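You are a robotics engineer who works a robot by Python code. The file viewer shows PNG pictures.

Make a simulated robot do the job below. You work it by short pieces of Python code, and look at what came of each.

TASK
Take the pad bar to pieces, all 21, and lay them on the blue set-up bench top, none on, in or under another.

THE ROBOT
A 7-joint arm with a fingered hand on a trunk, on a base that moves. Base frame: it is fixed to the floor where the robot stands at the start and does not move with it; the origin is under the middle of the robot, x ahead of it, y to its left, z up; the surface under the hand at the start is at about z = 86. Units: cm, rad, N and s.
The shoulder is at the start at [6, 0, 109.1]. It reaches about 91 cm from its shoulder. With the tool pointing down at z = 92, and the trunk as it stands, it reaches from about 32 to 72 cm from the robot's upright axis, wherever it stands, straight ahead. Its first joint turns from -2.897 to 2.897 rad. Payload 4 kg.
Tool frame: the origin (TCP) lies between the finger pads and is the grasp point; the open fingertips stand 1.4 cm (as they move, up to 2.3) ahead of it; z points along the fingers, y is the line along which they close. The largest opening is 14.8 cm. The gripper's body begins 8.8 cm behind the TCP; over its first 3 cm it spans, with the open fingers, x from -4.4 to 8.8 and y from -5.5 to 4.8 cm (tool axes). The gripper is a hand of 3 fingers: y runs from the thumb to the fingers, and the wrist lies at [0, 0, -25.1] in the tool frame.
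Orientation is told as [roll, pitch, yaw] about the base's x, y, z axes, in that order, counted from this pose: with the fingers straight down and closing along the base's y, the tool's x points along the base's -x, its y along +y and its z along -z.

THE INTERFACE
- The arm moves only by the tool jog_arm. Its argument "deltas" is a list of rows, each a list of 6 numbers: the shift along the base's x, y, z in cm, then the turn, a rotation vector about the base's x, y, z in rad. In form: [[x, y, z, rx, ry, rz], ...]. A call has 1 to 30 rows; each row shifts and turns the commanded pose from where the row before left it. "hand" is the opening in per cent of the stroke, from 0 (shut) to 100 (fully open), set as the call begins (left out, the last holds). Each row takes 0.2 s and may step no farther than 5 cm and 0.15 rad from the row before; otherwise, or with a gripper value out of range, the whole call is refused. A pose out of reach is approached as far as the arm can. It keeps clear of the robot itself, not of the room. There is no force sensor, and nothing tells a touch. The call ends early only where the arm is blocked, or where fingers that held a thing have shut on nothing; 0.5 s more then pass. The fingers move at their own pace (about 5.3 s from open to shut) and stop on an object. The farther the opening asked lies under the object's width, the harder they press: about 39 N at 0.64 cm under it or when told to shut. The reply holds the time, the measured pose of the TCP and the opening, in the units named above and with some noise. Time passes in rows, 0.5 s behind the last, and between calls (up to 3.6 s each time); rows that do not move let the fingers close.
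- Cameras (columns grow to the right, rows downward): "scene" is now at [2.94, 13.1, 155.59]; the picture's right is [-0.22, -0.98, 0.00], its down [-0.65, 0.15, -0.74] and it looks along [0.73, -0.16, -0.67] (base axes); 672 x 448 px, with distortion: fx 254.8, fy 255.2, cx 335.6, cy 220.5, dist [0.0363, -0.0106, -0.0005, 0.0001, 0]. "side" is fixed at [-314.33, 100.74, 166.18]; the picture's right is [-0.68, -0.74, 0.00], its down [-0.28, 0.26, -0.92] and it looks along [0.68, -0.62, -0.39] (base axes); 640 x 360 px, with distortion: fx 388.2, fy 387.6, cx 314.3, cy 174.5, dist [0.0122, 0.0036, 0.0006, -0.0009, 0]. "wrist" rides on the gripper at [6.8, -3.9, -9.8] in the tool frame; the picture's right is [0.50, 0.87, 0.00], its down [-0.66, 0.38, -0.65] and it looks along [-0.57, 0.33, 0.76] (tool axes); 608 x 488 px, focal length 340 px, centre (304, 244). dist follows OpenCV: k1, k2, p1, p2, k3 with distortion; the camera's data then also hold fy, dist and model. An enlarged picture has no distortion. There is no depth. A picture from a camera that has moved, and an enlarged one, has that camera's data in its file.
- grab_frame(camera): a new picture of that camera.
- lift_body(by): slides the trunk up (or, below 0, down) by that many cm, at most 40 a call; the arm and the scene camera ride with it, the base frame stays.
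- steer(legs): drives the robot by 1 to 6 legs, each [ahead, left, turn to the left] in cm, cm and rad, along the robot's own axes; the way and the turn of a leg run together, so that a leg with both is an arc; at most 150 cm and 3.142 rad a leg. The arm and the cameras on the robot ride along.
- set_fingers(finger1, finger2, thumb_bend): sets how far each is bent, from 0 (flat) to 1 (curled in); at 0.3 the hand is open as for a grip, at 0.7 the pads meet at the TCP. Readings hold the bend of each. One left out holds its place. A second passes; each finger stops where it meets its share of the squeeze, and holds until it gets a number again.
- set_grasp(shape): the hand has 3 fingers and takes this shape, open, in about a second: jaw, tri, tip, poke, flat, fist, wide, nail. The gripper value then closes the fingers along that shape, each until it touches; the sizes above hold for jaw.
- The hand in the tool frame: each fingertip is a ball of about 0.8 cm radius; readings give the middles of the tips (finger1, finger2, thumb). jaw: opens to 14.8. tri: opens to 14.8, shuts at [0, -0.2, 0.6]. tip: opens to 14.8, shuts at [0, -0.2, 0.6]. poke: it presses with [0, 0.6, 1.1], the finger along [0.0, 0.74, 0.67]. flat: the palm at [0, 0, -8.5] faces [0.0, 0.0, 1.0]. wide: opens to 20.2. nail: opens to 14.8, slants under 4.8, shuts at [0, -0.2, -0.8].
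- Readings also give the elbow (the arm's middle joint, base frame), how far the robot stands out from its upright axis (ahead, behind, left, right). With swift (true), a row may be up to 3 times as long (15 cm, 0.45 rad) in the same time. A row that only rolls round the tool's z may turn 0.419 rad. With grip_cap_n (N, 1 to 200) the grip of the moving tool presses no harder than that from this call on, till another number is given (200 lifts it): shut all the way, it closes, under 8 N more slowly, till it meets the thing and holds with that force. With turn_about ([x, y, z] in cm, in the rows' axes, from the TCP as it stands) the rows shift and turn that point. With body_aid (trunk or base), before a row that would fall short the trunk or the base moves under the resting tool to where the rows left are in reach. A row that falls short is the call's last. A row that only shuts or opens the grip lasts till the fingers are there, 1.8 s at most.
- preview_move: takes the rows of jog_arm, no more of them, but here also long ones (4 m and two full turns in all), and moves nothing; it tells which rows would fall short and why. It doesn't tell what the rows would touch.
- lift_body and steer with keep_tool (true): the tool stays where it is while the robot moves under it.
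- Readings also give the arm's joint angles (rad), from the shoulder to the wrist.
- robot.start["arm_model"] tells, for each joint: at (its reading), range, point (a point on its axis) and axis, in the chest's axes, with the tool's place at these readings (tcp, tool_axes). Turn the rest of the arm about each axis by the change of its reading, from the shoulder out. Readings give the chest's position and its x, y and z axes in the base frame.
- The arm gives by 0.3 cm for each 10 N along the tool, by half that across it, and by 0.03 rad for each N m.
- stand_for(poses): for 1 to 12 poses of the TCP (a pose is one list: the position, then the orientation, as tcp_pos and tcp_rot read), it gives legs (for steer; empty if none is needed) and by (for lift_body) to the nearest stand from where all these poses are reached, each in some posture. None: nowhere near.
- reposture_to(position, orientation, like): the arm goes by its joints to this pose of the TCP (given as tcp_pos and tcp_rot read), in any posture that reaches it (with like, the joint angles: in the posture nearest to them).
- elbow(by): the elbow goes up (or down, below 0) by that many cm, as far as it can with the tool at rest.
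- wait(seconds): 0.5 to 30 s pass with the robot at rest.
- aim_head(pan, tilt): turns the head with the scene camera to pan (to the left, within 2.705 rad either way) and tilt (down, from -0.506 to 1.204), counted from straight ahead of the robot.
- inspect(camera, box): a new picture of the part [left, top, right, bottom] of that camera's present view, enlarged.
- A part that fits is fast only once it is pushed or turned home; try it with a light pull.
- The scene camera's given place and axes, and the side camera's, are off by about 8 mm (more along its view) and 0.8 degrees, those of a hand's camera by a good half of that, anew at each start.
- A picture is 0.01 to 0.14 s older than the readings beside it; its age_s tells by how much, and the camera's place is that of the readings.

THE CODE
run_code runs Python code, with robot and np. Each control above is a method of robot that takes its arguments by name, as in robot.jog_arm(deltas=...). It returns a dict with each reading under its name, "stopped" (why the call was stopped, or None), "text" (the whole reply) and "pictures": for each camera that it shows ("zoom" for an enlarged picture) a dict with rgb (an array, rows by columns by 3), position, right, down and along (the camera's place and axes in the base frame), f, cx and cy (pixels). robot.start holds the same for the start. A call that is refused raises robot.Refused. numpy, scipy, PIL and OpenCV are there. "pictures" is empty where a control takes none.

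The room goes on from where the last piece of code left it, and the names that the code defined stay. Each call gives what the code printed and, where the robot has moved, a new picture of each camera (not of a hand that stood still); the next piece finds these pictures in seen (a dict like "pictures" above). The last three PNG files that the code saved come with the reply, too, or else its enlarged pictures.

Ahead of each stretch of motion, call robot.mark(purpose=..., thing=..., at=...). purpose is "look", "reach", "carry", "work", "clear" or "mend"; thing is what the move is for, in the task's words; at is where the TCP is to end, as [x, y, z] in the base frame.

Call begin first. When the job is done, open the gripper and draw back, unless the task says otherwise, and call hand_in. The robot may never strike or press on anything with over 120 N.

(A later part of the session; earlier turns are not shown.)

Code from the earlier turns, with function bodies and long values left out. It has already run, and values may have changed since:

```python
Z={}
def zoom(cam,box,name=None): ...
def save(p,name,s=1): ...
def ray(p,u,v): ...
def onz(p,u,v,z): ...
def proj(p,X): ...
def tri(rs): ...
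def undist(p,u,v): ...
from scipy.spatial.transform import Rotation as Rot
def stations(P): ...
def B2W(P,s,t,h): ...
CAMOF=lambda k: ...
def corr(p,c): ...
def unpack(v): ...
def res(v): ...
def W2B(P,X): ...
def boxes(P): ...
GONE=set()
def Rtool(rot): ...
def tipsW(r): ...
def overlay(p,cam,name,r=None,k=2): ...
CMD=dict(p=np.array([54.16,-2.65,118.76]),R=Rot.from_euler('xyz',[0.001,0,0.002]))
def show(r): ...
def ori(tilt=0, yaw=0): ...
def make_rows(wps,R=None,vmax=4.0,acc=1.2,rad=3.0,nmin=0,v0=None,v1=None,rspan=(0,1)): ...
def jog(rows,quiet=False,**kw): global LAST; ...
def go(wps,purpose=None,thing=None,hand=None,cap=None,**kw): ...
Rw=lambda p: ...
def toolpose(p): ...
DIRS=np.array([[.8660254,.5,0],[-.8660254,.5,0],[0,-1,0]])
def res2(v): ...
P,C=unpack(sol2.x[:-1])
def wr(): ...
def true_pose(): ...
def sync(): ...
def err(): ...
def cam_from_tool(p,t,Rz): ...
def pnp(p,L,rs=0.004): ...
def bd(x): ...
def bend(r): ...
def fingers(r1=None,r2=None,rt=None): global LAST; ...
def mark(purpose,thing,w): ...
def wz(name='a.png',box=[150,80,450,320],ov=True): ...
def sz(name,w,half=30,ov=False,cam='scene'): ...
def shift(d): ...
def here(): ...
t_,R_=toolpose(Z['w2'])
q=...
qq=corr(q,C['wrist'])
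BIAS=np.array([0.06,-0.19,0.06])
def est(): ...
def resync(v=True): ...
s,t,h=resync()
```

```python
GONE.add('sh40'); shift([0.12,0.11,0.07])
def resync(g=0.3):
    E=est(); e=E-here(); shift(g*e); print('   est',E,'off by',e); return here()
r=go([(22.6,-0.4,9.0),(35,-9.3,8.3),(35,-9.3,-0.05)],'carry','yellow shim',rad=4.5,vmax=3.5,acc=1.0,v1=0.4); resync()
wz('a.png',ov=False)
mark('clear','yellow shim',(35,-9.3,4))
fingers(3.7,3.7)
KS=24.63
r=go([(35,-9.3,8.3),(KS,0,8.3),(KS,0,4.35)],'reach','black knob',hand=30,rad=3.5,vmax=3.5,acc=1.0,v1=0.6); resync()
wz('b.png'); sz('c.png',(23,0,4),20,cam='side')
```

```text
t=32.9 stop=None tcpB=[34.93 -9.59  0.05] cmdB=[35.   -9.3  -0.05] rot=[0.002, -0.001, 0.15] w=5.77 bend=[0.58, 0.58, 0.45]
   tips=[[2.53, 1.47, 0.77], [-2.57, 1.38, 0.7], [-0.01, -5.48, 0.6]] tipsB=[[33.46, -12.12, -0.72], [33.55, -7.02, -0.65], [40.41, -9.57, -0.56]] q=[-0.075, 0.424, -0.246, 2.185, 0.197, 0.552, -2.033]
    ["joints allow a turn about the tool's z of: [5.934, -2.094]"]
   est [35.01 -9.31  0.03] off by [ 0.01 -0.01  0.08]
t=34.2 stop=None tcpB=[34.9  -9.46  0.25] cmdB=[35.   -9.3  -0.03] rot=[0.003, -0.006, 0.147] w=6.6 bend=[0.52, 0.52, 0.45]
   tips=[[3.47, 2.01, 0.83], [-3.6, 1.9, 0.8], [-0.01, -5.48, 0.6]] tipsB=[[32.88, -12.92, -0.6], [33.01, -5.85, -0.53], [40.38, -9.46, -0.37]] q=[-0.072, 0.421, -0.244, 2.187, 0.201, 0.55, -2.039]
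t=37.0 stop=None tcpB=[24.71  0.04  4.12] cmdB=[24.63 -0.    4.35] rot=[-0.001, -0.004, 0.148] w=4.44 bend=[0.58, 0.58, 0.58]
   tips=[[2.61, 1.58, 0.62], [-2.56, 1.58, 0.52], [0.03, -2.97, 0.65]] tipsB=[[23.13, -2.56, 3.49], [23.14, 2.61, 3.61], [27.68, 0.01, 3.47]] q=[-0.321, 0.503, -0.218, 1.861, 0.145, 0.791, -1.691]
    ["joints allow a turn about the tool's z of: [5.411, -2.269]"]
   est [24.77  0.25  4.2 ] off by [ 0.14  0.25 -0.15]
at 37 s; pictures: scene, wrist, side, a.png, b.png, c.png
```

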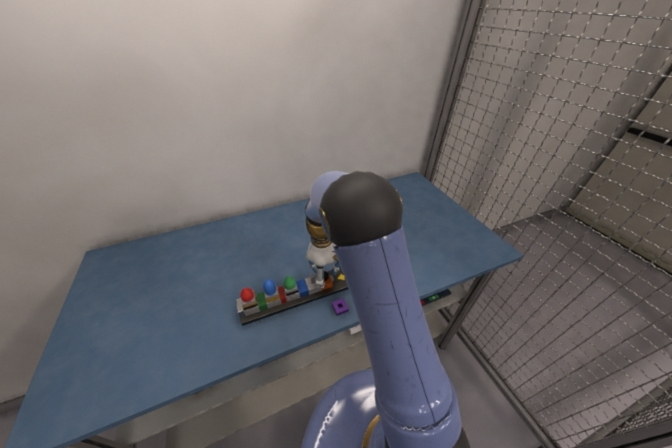

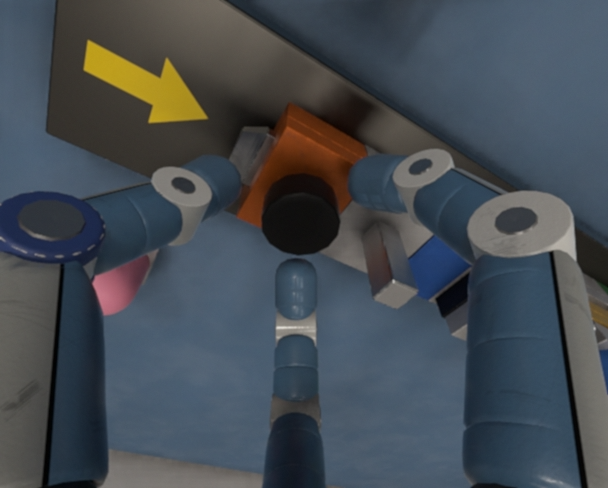

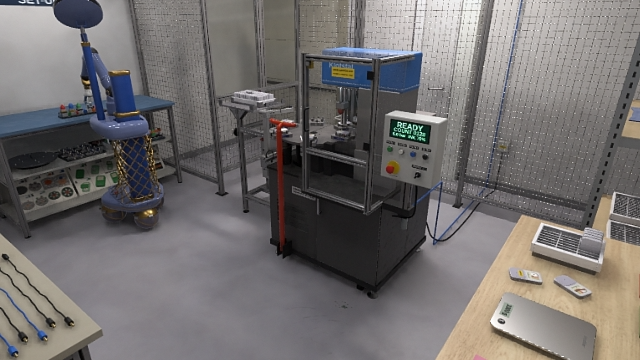

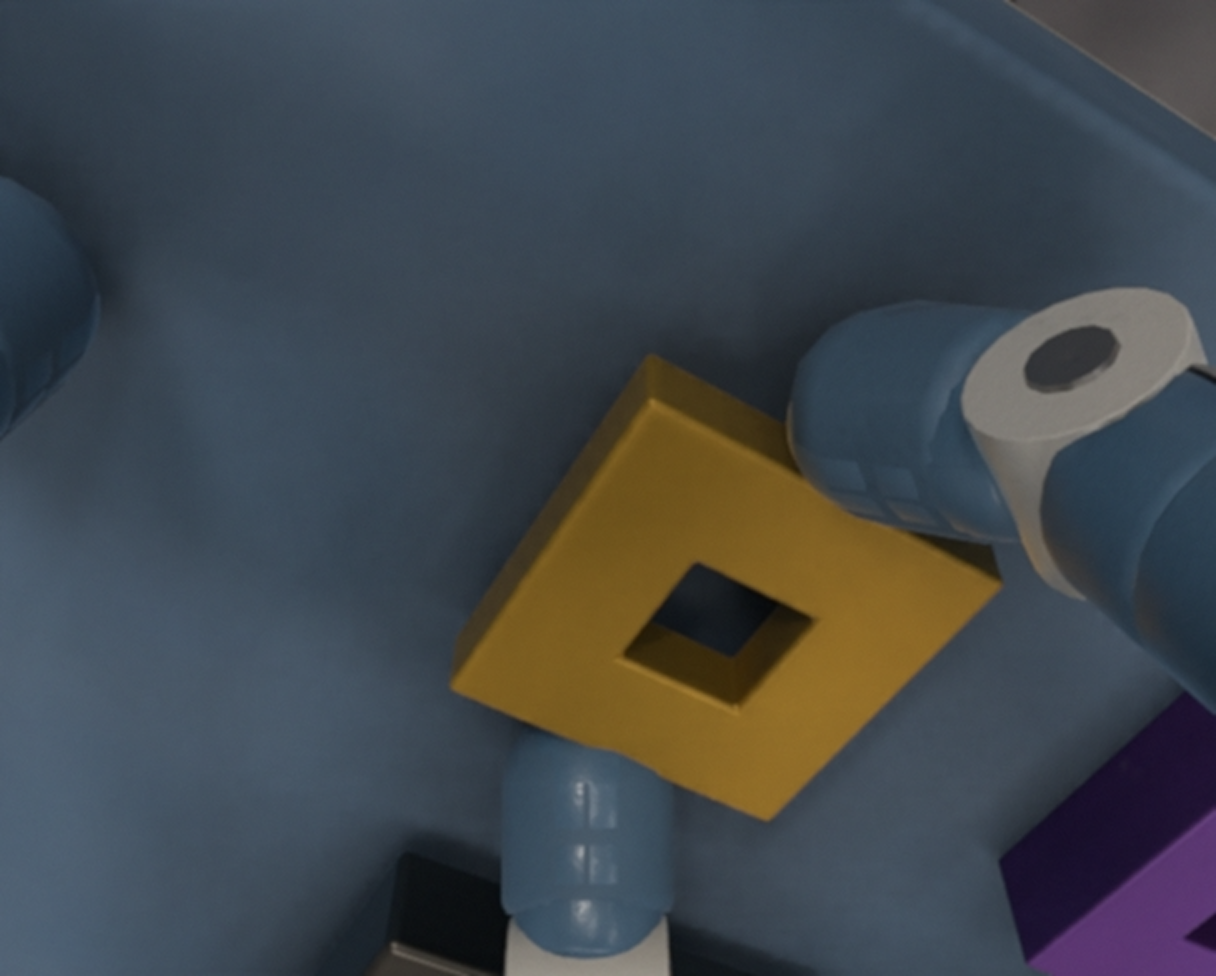

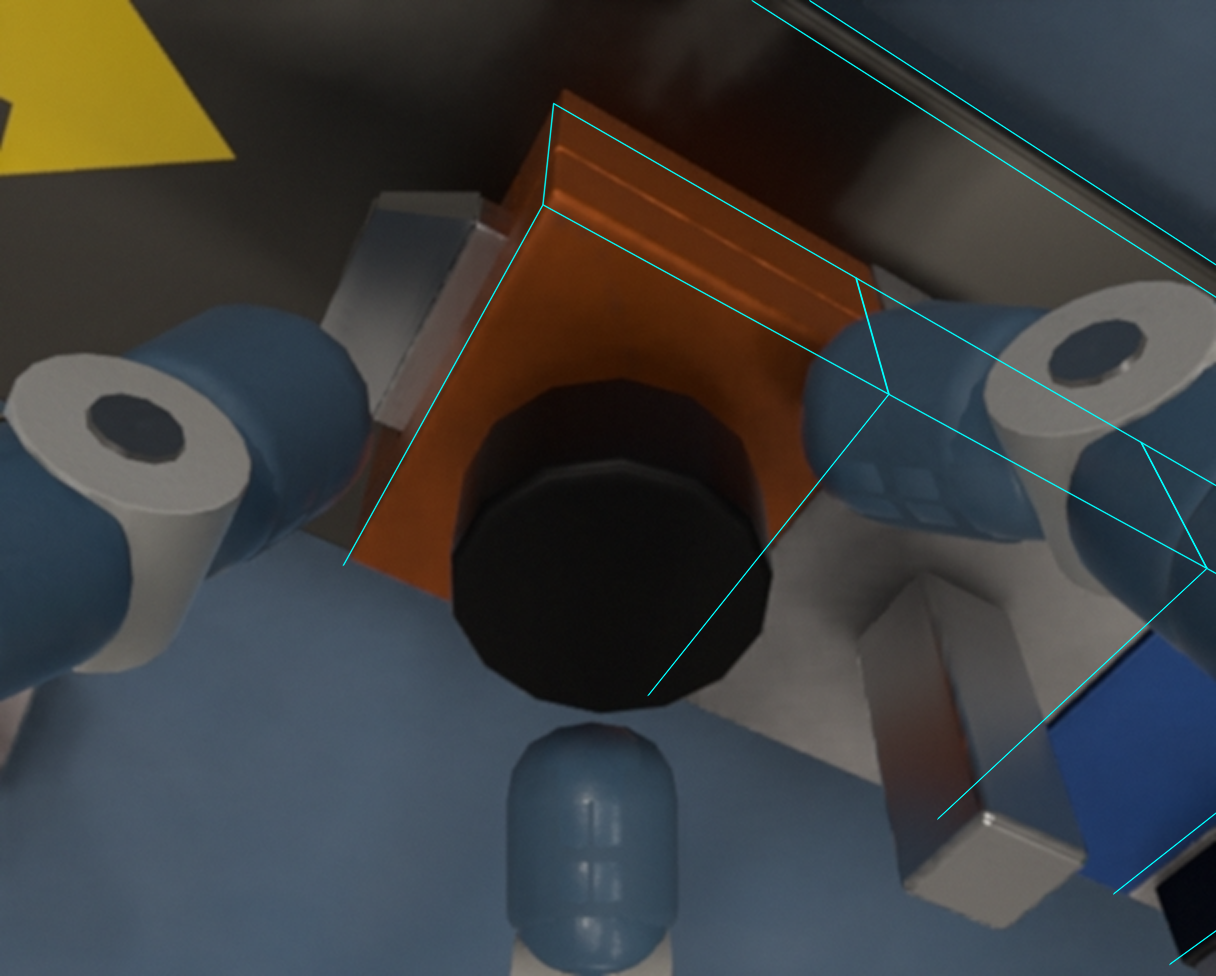

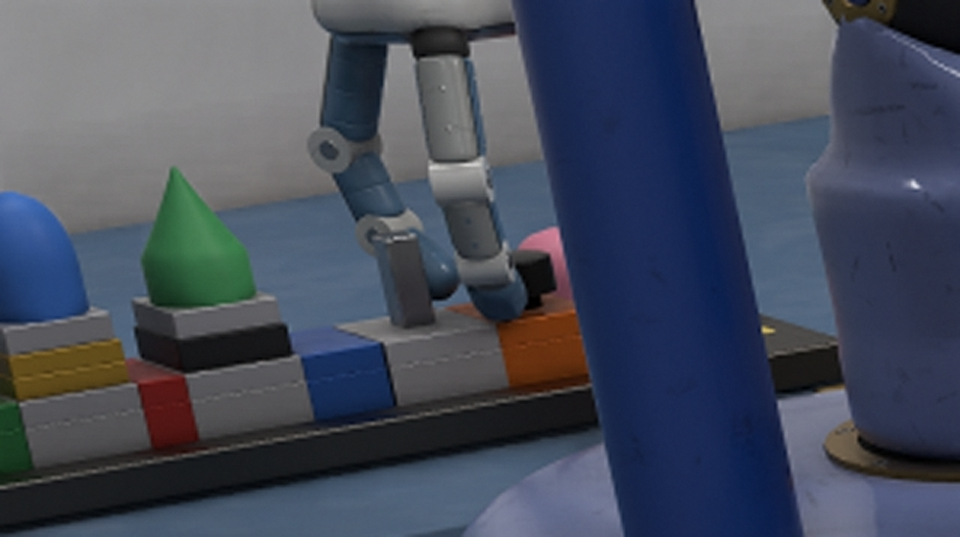

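```python
r=jog(np.zeros((1,6)),hand=0,grip_cap_n=8)
wz('a.png',ov=False)
s,t,h=here()
r=go([(s,t,h+0.7)],'work','black knob',vmax=0.3,acc=0.2); print(est())
wz('b.png',ov=False); sz('c.png',(20,0,3),28,cam='side',ov=True)
```

```text
t=38.9 stop=None tcpB=[24.7   0.05  4.11] cmdB=[24.67  0.08  4.3 ] rot=[-0.001, -0.004, 0.148] w=2.5 bend=[0.62, 0.66, 0.63]
   tips=[[2.03, 1.22, 0.54], [-1.36, 0.83, 0.59], [-0.05, -1.93, 0.52]] tipsB=[[23.48, -1.97, 3.56], [23.88, 1.42, 3.52], [26.63, 0.1, 3.59]] q=[-0.321, 0.503, -0.218, 1.861, 0.147, 0.789, -1.691]
    ["joints allow a turn about the tool's z of: [5.411, -2.269]"]
t=40.1 stop=None tcpB=[24.7  -0.03  4.6 ] cmdB=[24.67  0.08  5.  ] rot=[-0.001, -0.004, 0.148] w=2.38 bend=[0.62, 0.65, 0.63]
   tips=[[1.93, 1.1, 0.5], [-1.36, 0.83, 0.59], [0.03, -1.91, 0.63]] tipsB=[[23.6, -1.95, 4.09], [23.87, 1.34, 4.01], [26.61, -0.06, 3.97]] q=[-0.321, 0.492, -0.218, 1.864, 0.141, 0.796, -1.689]
    ["joints allow a turn about the tool's z of: [5.411, -2.269]"]
[24.79  0.21  4.49]
at 40 s; pictures: scene, wrist, side, a.png, b.png, c.png
```

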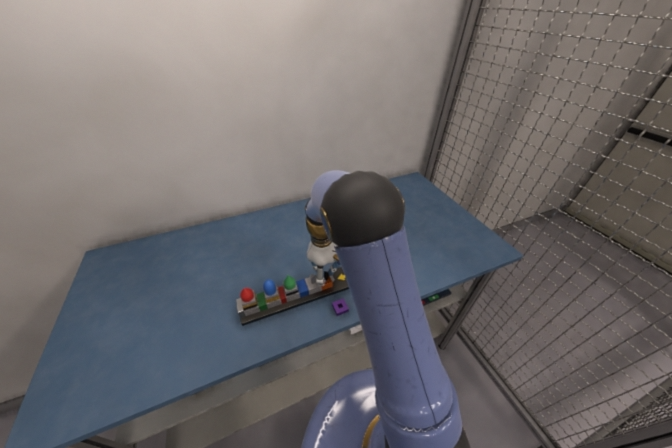

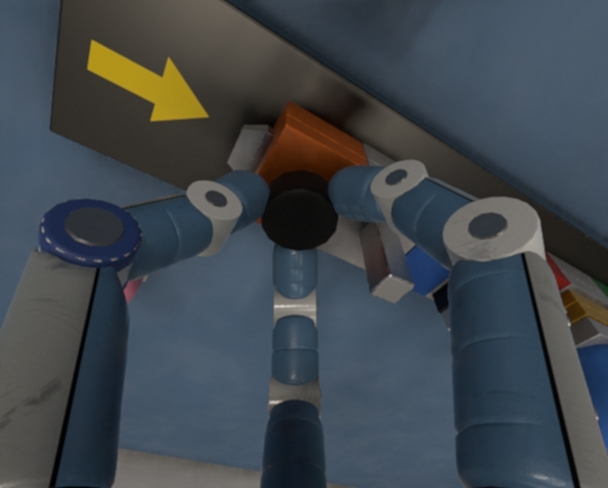

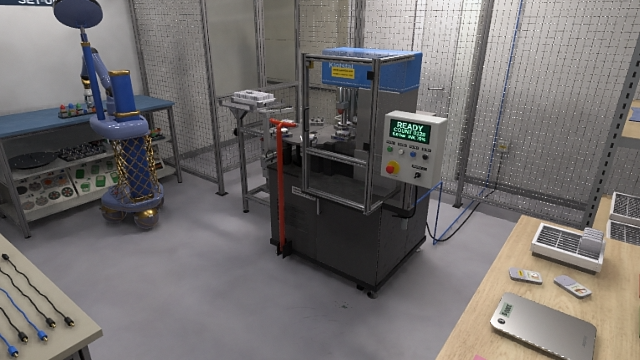

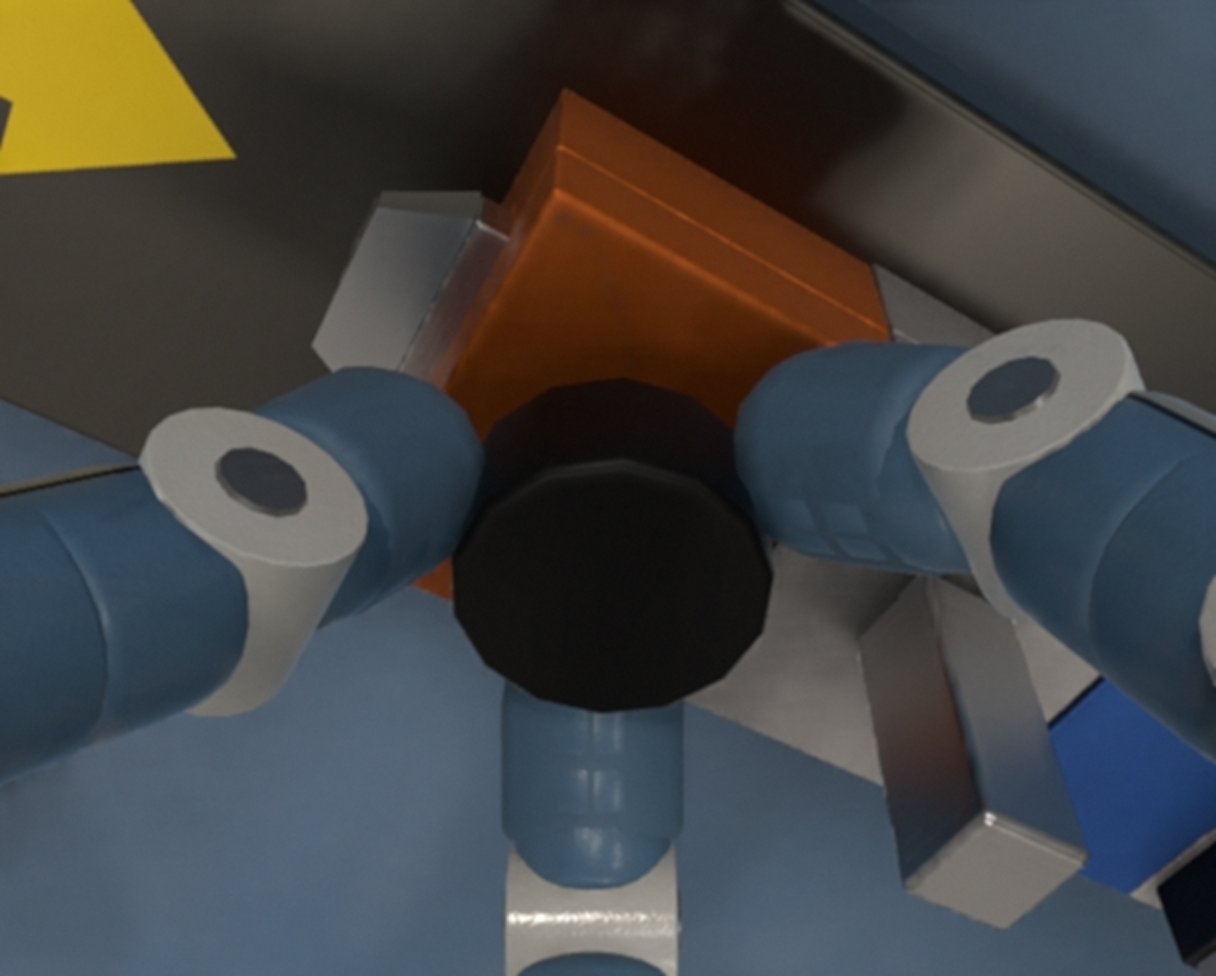

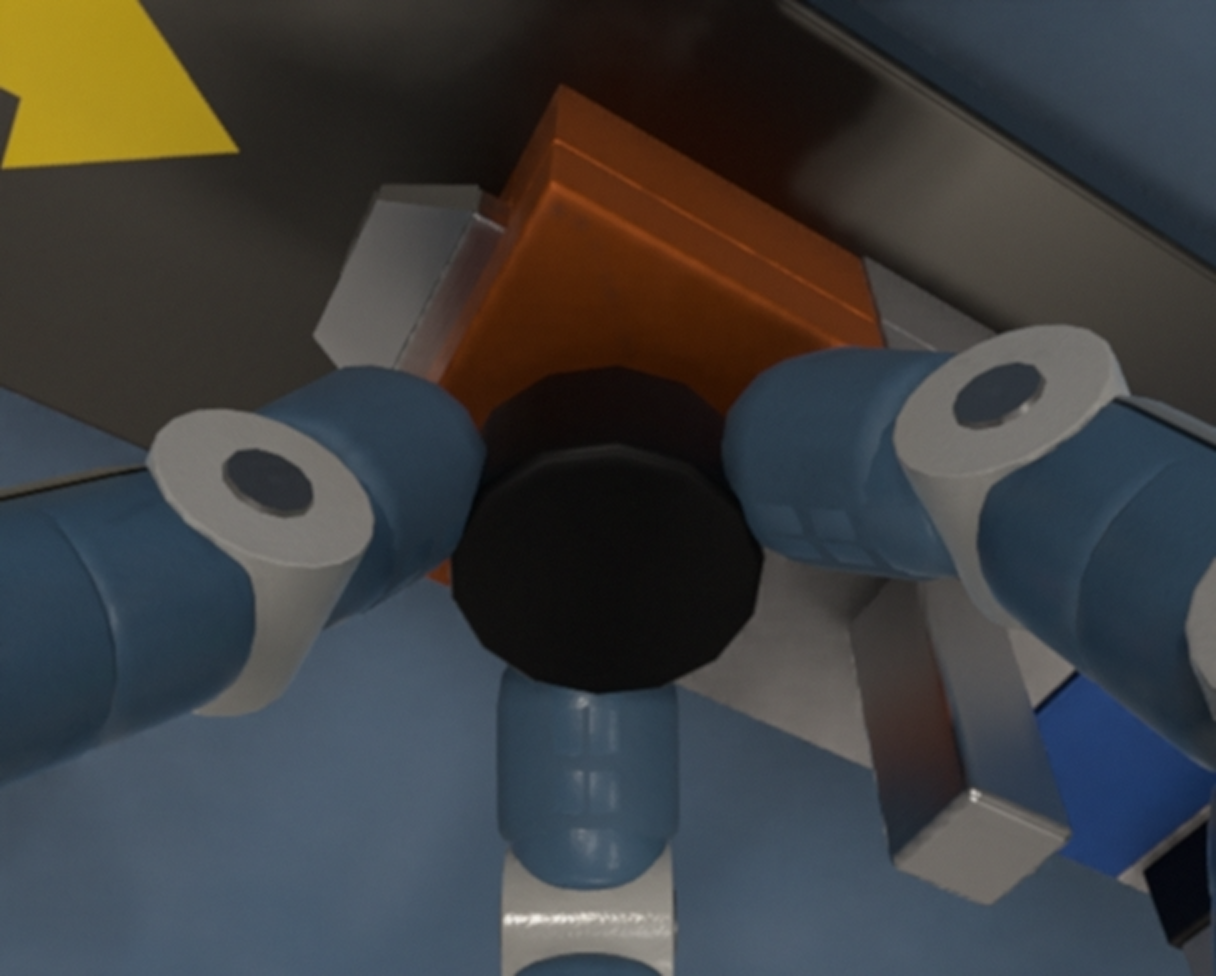

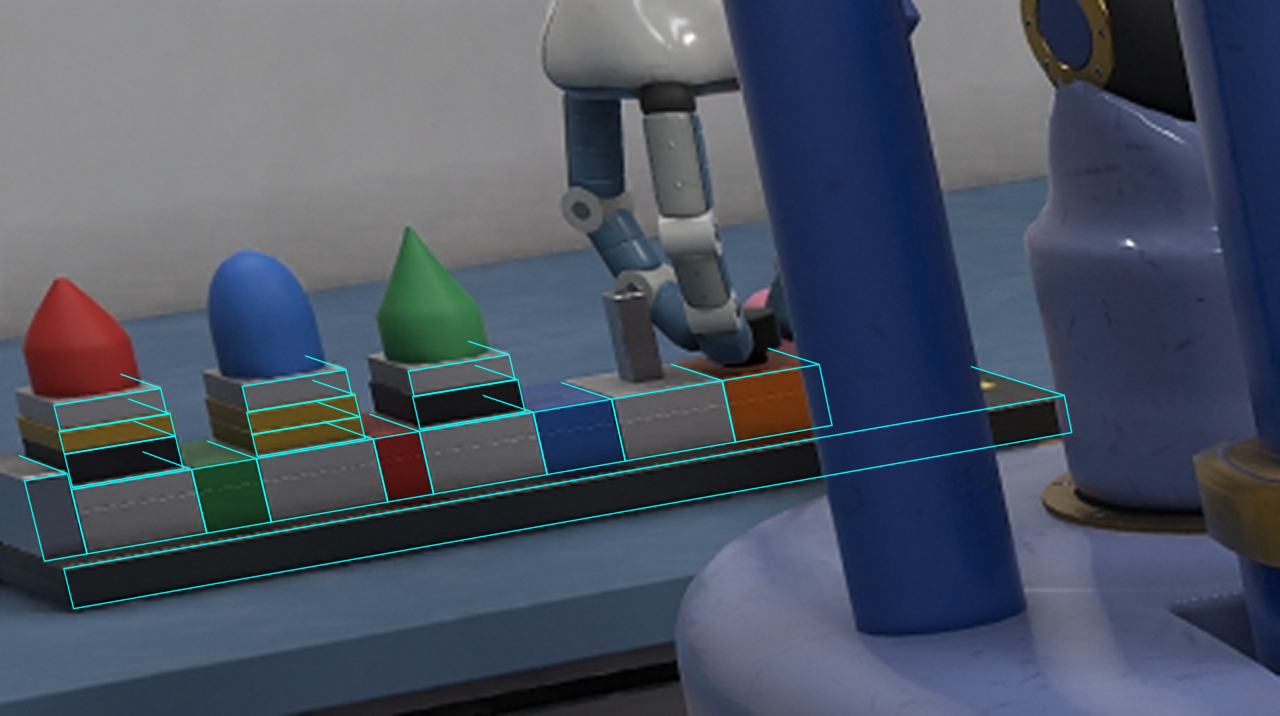

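```python
def kz(name,box=[240,155,360,265]):
    p=zoom('wrist',box); Z['kl']=p; save(np.clip((p['rgb']/255.)**0.5*1.5,0,1)*255,name,1.5)
kz('a.png')
def bvec(s,t,h): return B2W(P,s,t,h)-B2W(P,0,0,0)
def turn(angle,piv,dz=0,n=3,**kw):
    # piv: world vector from the TCP to the axis
    u=np.linspace(0,1,n+1); u=0.5*u+0.5*u*u*(3-2*u)
    X=np.array([piv-Rot.from_euler('z',angle*k).apply(piv)+[0,0,dz*k] for k in u])
    return jog(np.c_[np.diff(X,axis=0),np.zeros((n,2)),np.diff(u)*angle],**kw)
mark('work','black knob',(KS,0,4.5))
r=turn(0.22,bvec(-0.1,-0.28,0),dz=-0.45); print(est())
kz('b.png'); sz('c.png',(18,0,2),60,ov=True)
```

```text
t=40.9 stop=None tcpB=[24.6   0.04  4.39] cmdB=[24.61  0.09  4.55] rot=[-0.001, -0.001, 0.366] w=2.4 bend=[0.63, 0.65, 0.64]
   tips=[[1.93, 1.1, 0.5], [-1.49, 0.74, 0.63], [0.03, -1.91, 0.63]] tipsB=[[23.94, -2.08, 3.88], [23.56, 1.33, 3.76], [26.47, 0.42, 3.76]] q=[-0.279, 0.49, -0.162, 1.864, 0.105, 0.792, -1.873]
    ["joints allow a turn about the tool's z of: [5.585, -2.094]"]
[24.53  0.14  4.37]
at 41 s; pictures: scene, wrist, side, a.png, b.png, c.png
```

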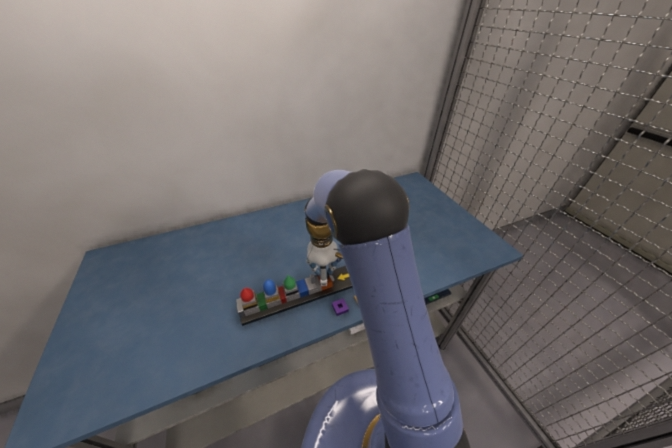

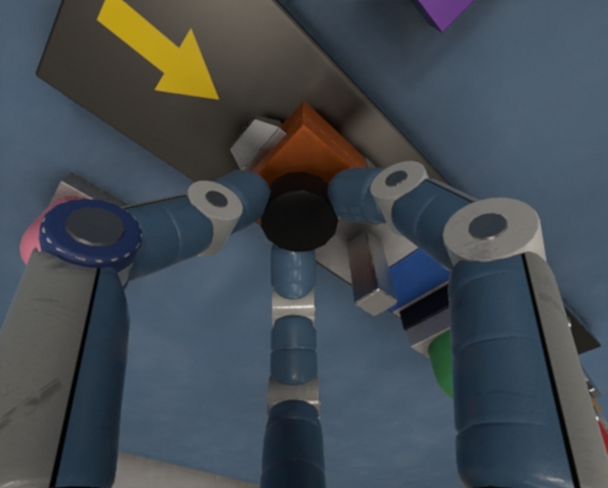

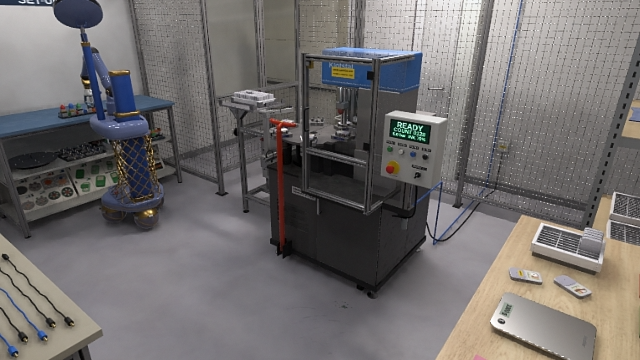

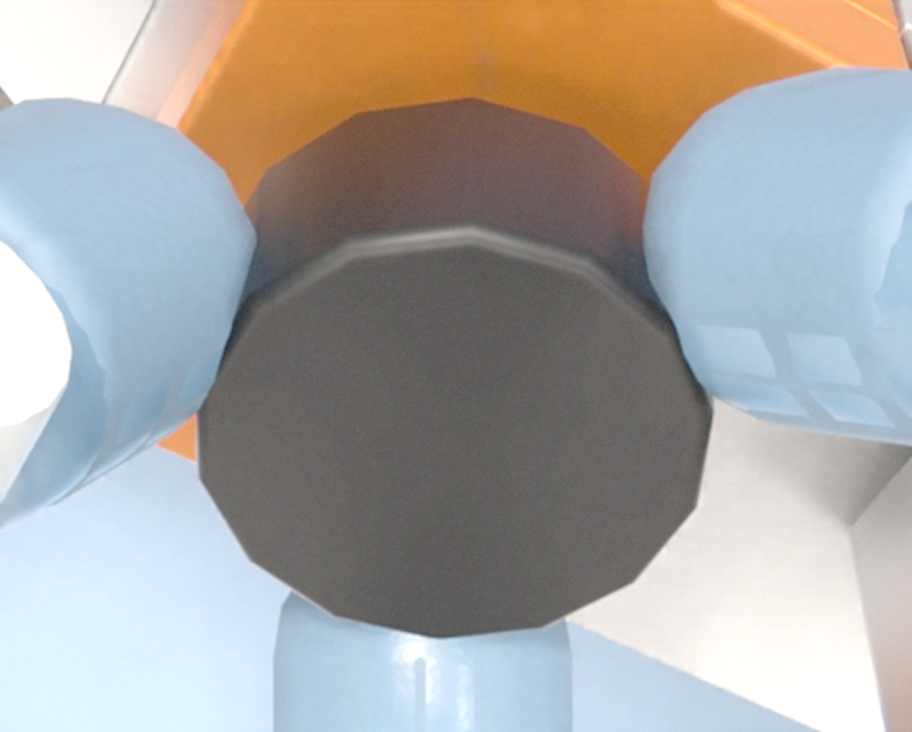

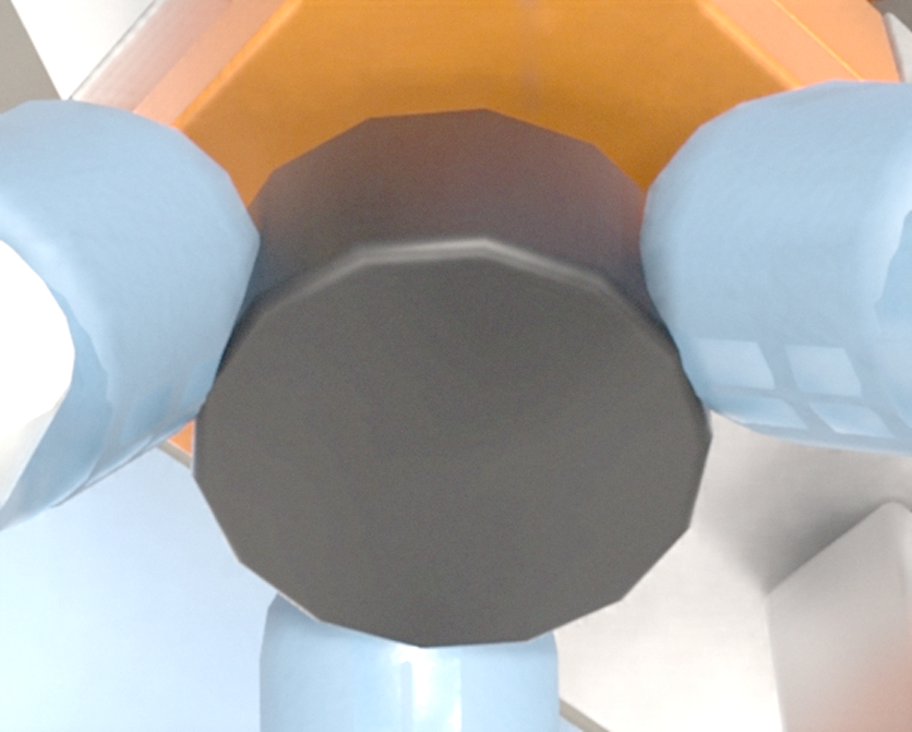

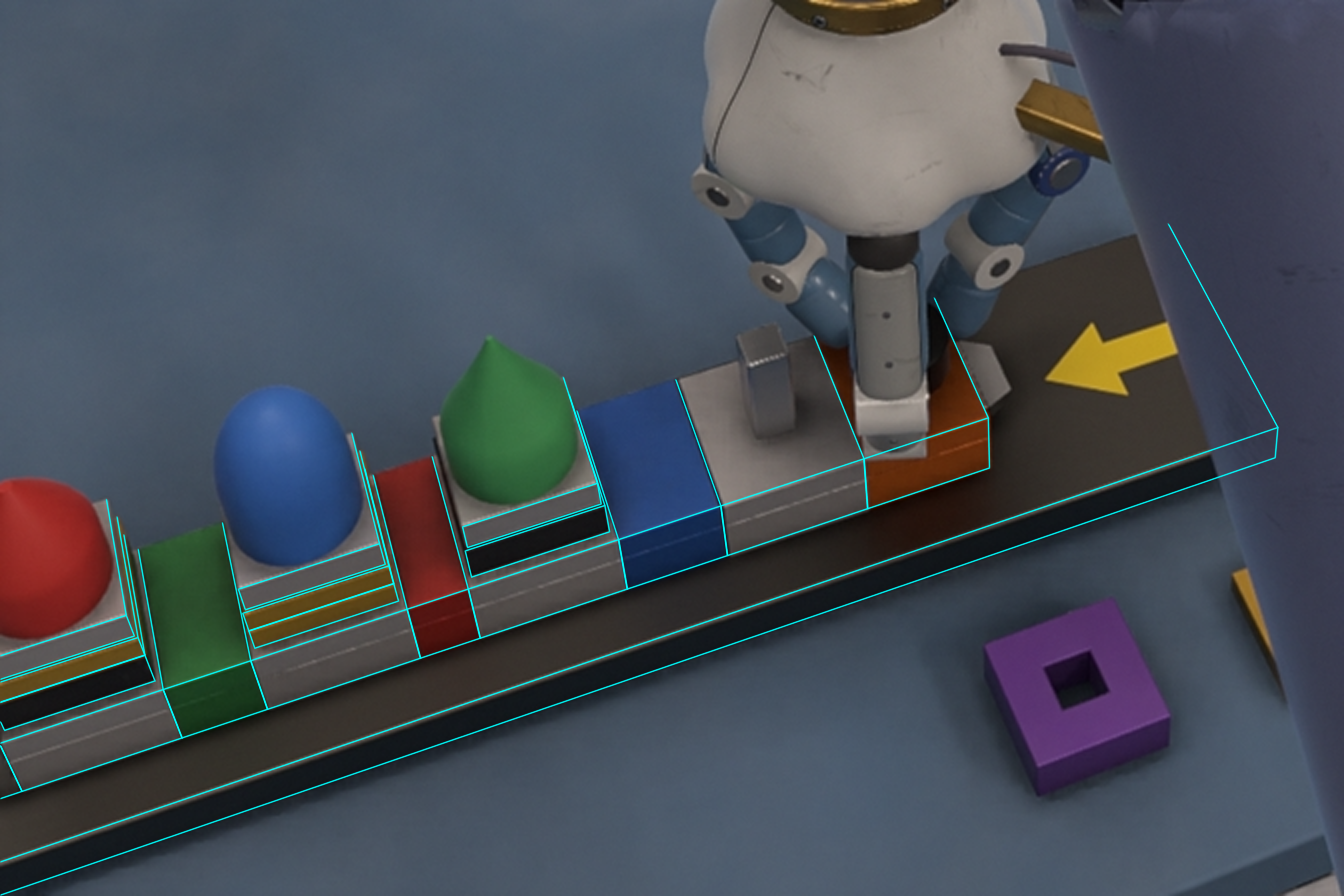

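```python
mark('work','thumb screw',(KS,0,4.6))
r=turn(0.36,Rot.from_euler('z',0.22).apply(bvec(-0.07,-0.28,0)),dz=0.1,n=3,hand=0,grip_cap_n=12); print(est())
kz('a.png'); wz('b.png'); sz('c.png',(23,0,4),16,cam='side')
```

```text
t=41.8 stop=None tcpB=[24.31  0.04  4.44] cmdB=[24.51  0.07  4.65] rot=[-0.004, -0.002, 0.73] w=2.43 bend=[0.63, 0.66, 0.63]
   tips=[[1.97, 0.97, 0.48], [-1.41, 0.69, 0.52], [0.04, -1.86, 0.53]] tipsB=[[24.58, -2.14, 3.95], [22.96, 0.84, 3.92], [25.89, 1.03, 3.91]] q=[-0.208, 0.485, -0.068, 1.866, 0.042, 0.789, -2.182]
    ["joints allow a turn about the tool's z of: [6.109, -1.745]"]
[24.55  0.15  4.45]
at 42 s; pictures: scene, wrist, side, a.png, b.png, c.png
```

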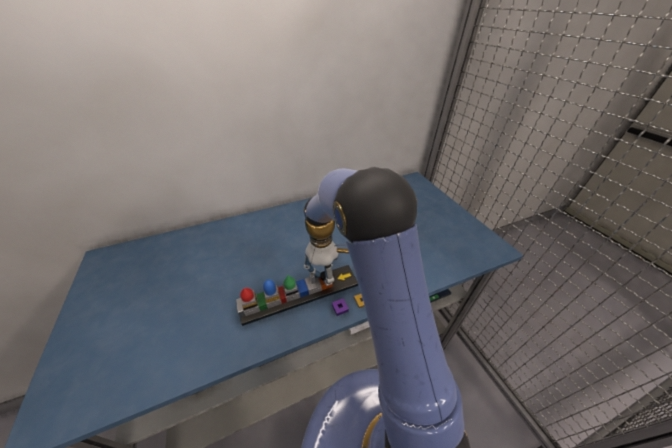

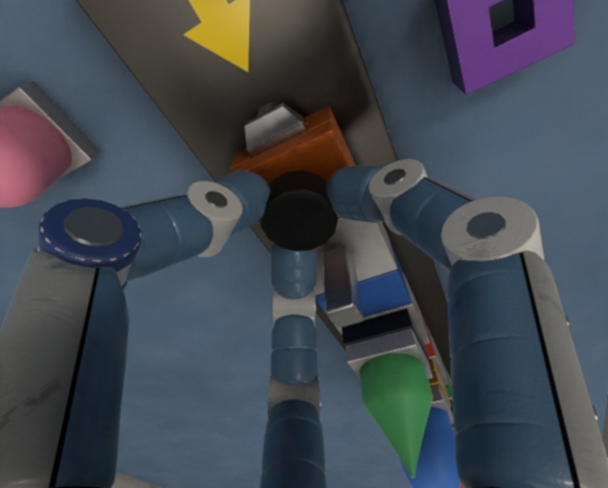

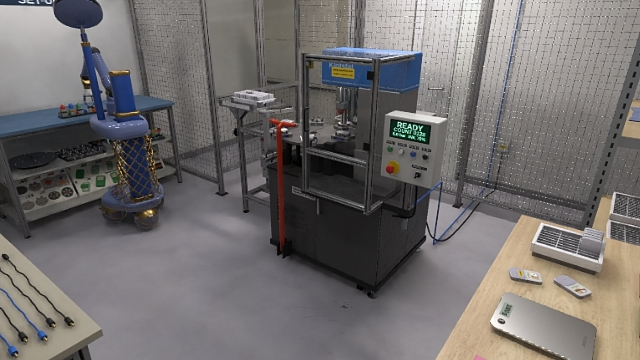

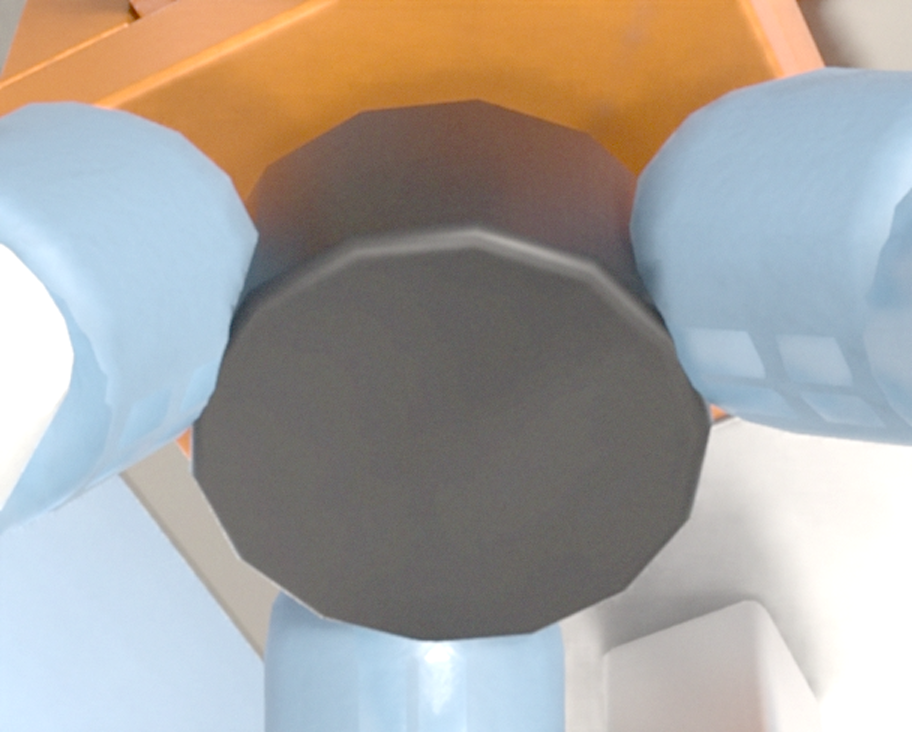

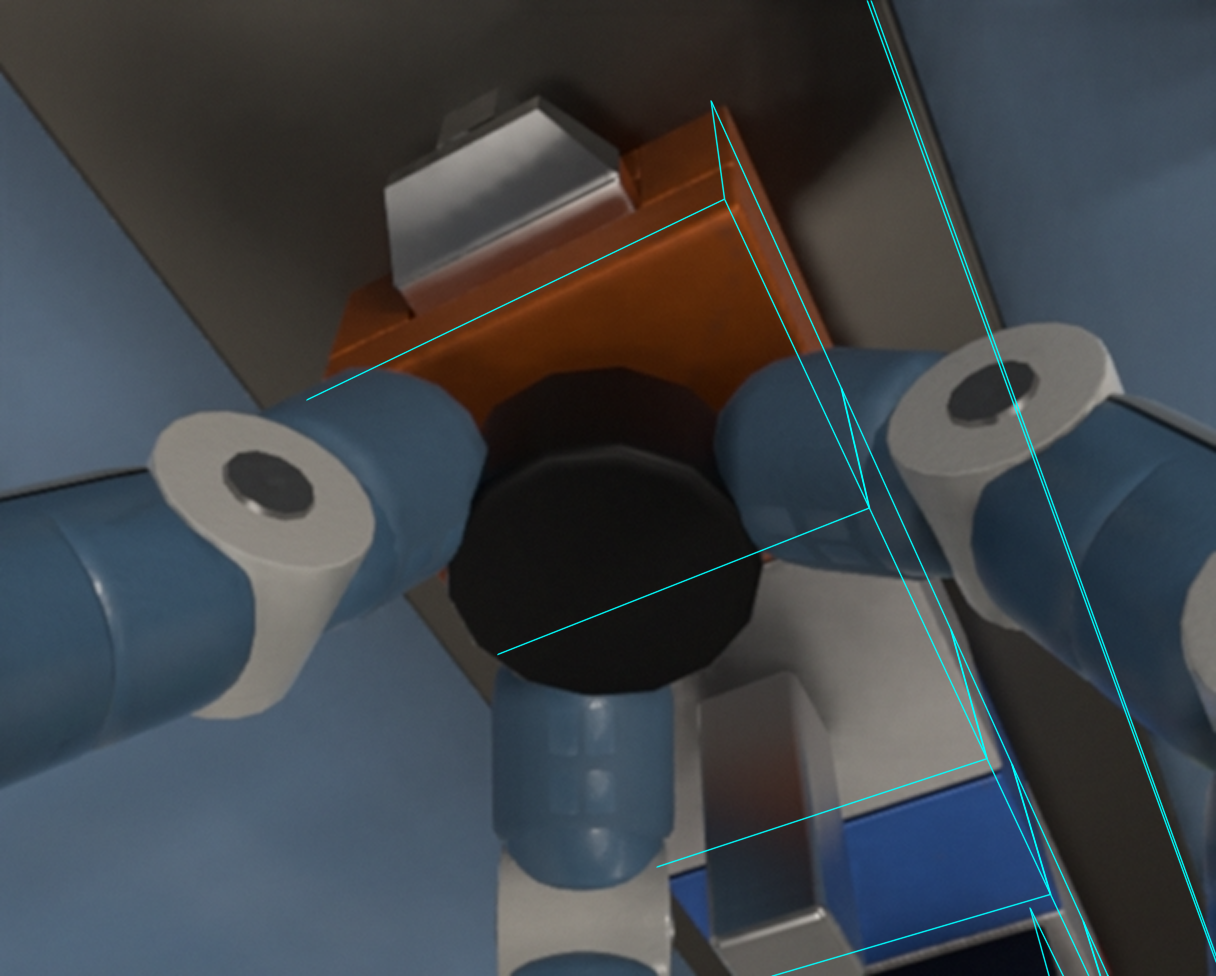

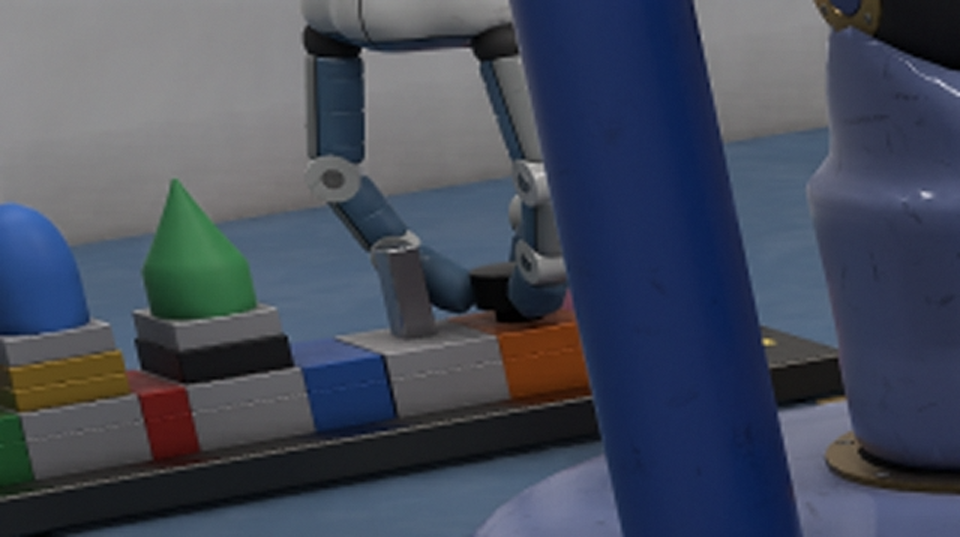

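```python
KP=np.array([24.66,-0.12])
def yaw_now(): return (CMD['R']*ori().inv()).as_rotvec()[2]
def kpose(yaw,d,h): return B2W(P,KP[0],KP[1],h)+Rot.from_euler('z',yaw).apply(bvec(d,0,0))
def karc(yaw1,d,h,**kw):
    y0=yaw_now(); n=int(np.ceil(abs(yaw1-y0)/0.147))+1
    w=np.ones(n); w[0]=w[-1]=0.5; u=np.r_[0,np.cumsum(w)]/w.sum()
    h0=here()[2]; e0=CMD['p']-kpose(y0,d,h0)
    X=np.array([kpose(y0+(yaw1-y0)*k,d,h0+(h-h0)*k)+e0*(1-k) for k in u])
    return jog(np.c_[np.diff(X,axis=0),np.zeros((n,2)),np.diff(u)*(yaw1-y0)],**kw)
def stroke(h,rise=0.3,Y=0.70,d=0.7):
    mark('work','thumb screw',(KP[0]+0.5,KP[1]+0.5,h+rise))
    jog(np.zeros((1,6)),hand=30,quiet=True)
    karc(-Y,d,h); print('   est',est()-here())
    wz('a.png')
    jog(np.zeros((1,6)),hand=0,grip_cap_n=10)
    karc(Y,d,h+rise); print('   est',est()-here())
stroke(4.4)
wz('b.png'); sz('c.png',(23,0,4),16,cam='side')
```

```text
t=45.6 stop=None tcpB=[25.14 -0.74  4.38] cmdB=[25.2  -0.57  4.4 ] rot=[-0.001, -0.006, -0.546] w=4.49 bend=[0.58, 0.58, 0.58]
   tips=[[2.73, 1.51, 0.68], [-2.58, 1.48, 0.65], [-0.02, -3.01, 0.6]] tipsB=[[22.24, -1.87, 3.68], [25.66, 2.19, 3.74], [27.47, -2.65, 3.78]] q=[-0.431, 0.496, -0.363, 1.895, 0.236, 0.789, -1.079]
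    ["joints allow a turn about the tool's z of: [4.712, -2.967]"]
   est [-0.01 -0.09 -0.17]
t=47.5 stop=None tcpB=[25.13 -0.76  4.35] cmdB=[25.2  -0.57  4.4 ] rot=[-0.001, -0.006, -0.545] w=1.99 bend=[0.64, 0.62, 0.67]
   tips=[[1.65, 1.0, 0.53], [-2.15, 1.08, 0.6], [-0.02, -1.26, 0.44]] tipsB=[[23.31, -1.39, 3.81], [25.68, 1.59, 3.76], [26.11, -1.55, 3.91]] q=[-0.431, 0.497, -0.363, 1.895, 0.236, 0.789, -1.08]
    ["joints allow a turn about the tool's z of: [4.712, -2.967]"]
t=50.2 stop=None tcpB=[25.28  0.12  4.26] cmdB=[25.2   0.33  4.7 ] rot=[0.0, 0.001, 0.855] w=1.97 bend=[0.64, 0.62, 0.67]
   tips=[[1.86, 0.93, 0.69], [-2.04, 1.12, 0.61], [-0.06, -1.11, 0.49]] tipsB=[[25.78, -1.9, 3.57], [23.1, 0.94, 3.65], [26.09, 0.88, 3.77]] q=[-0.166, 0.494, -0.038, 1.855, 0.024, 0.796, -2.309]
    ["joints allow a turn about the tool's z of: [6.109, -1.571]"]
   est [ 0.07 -0.11 -0.3 ]
at 50 s; pictures: scene, wrist, side, a.png, b.png, c.png
```

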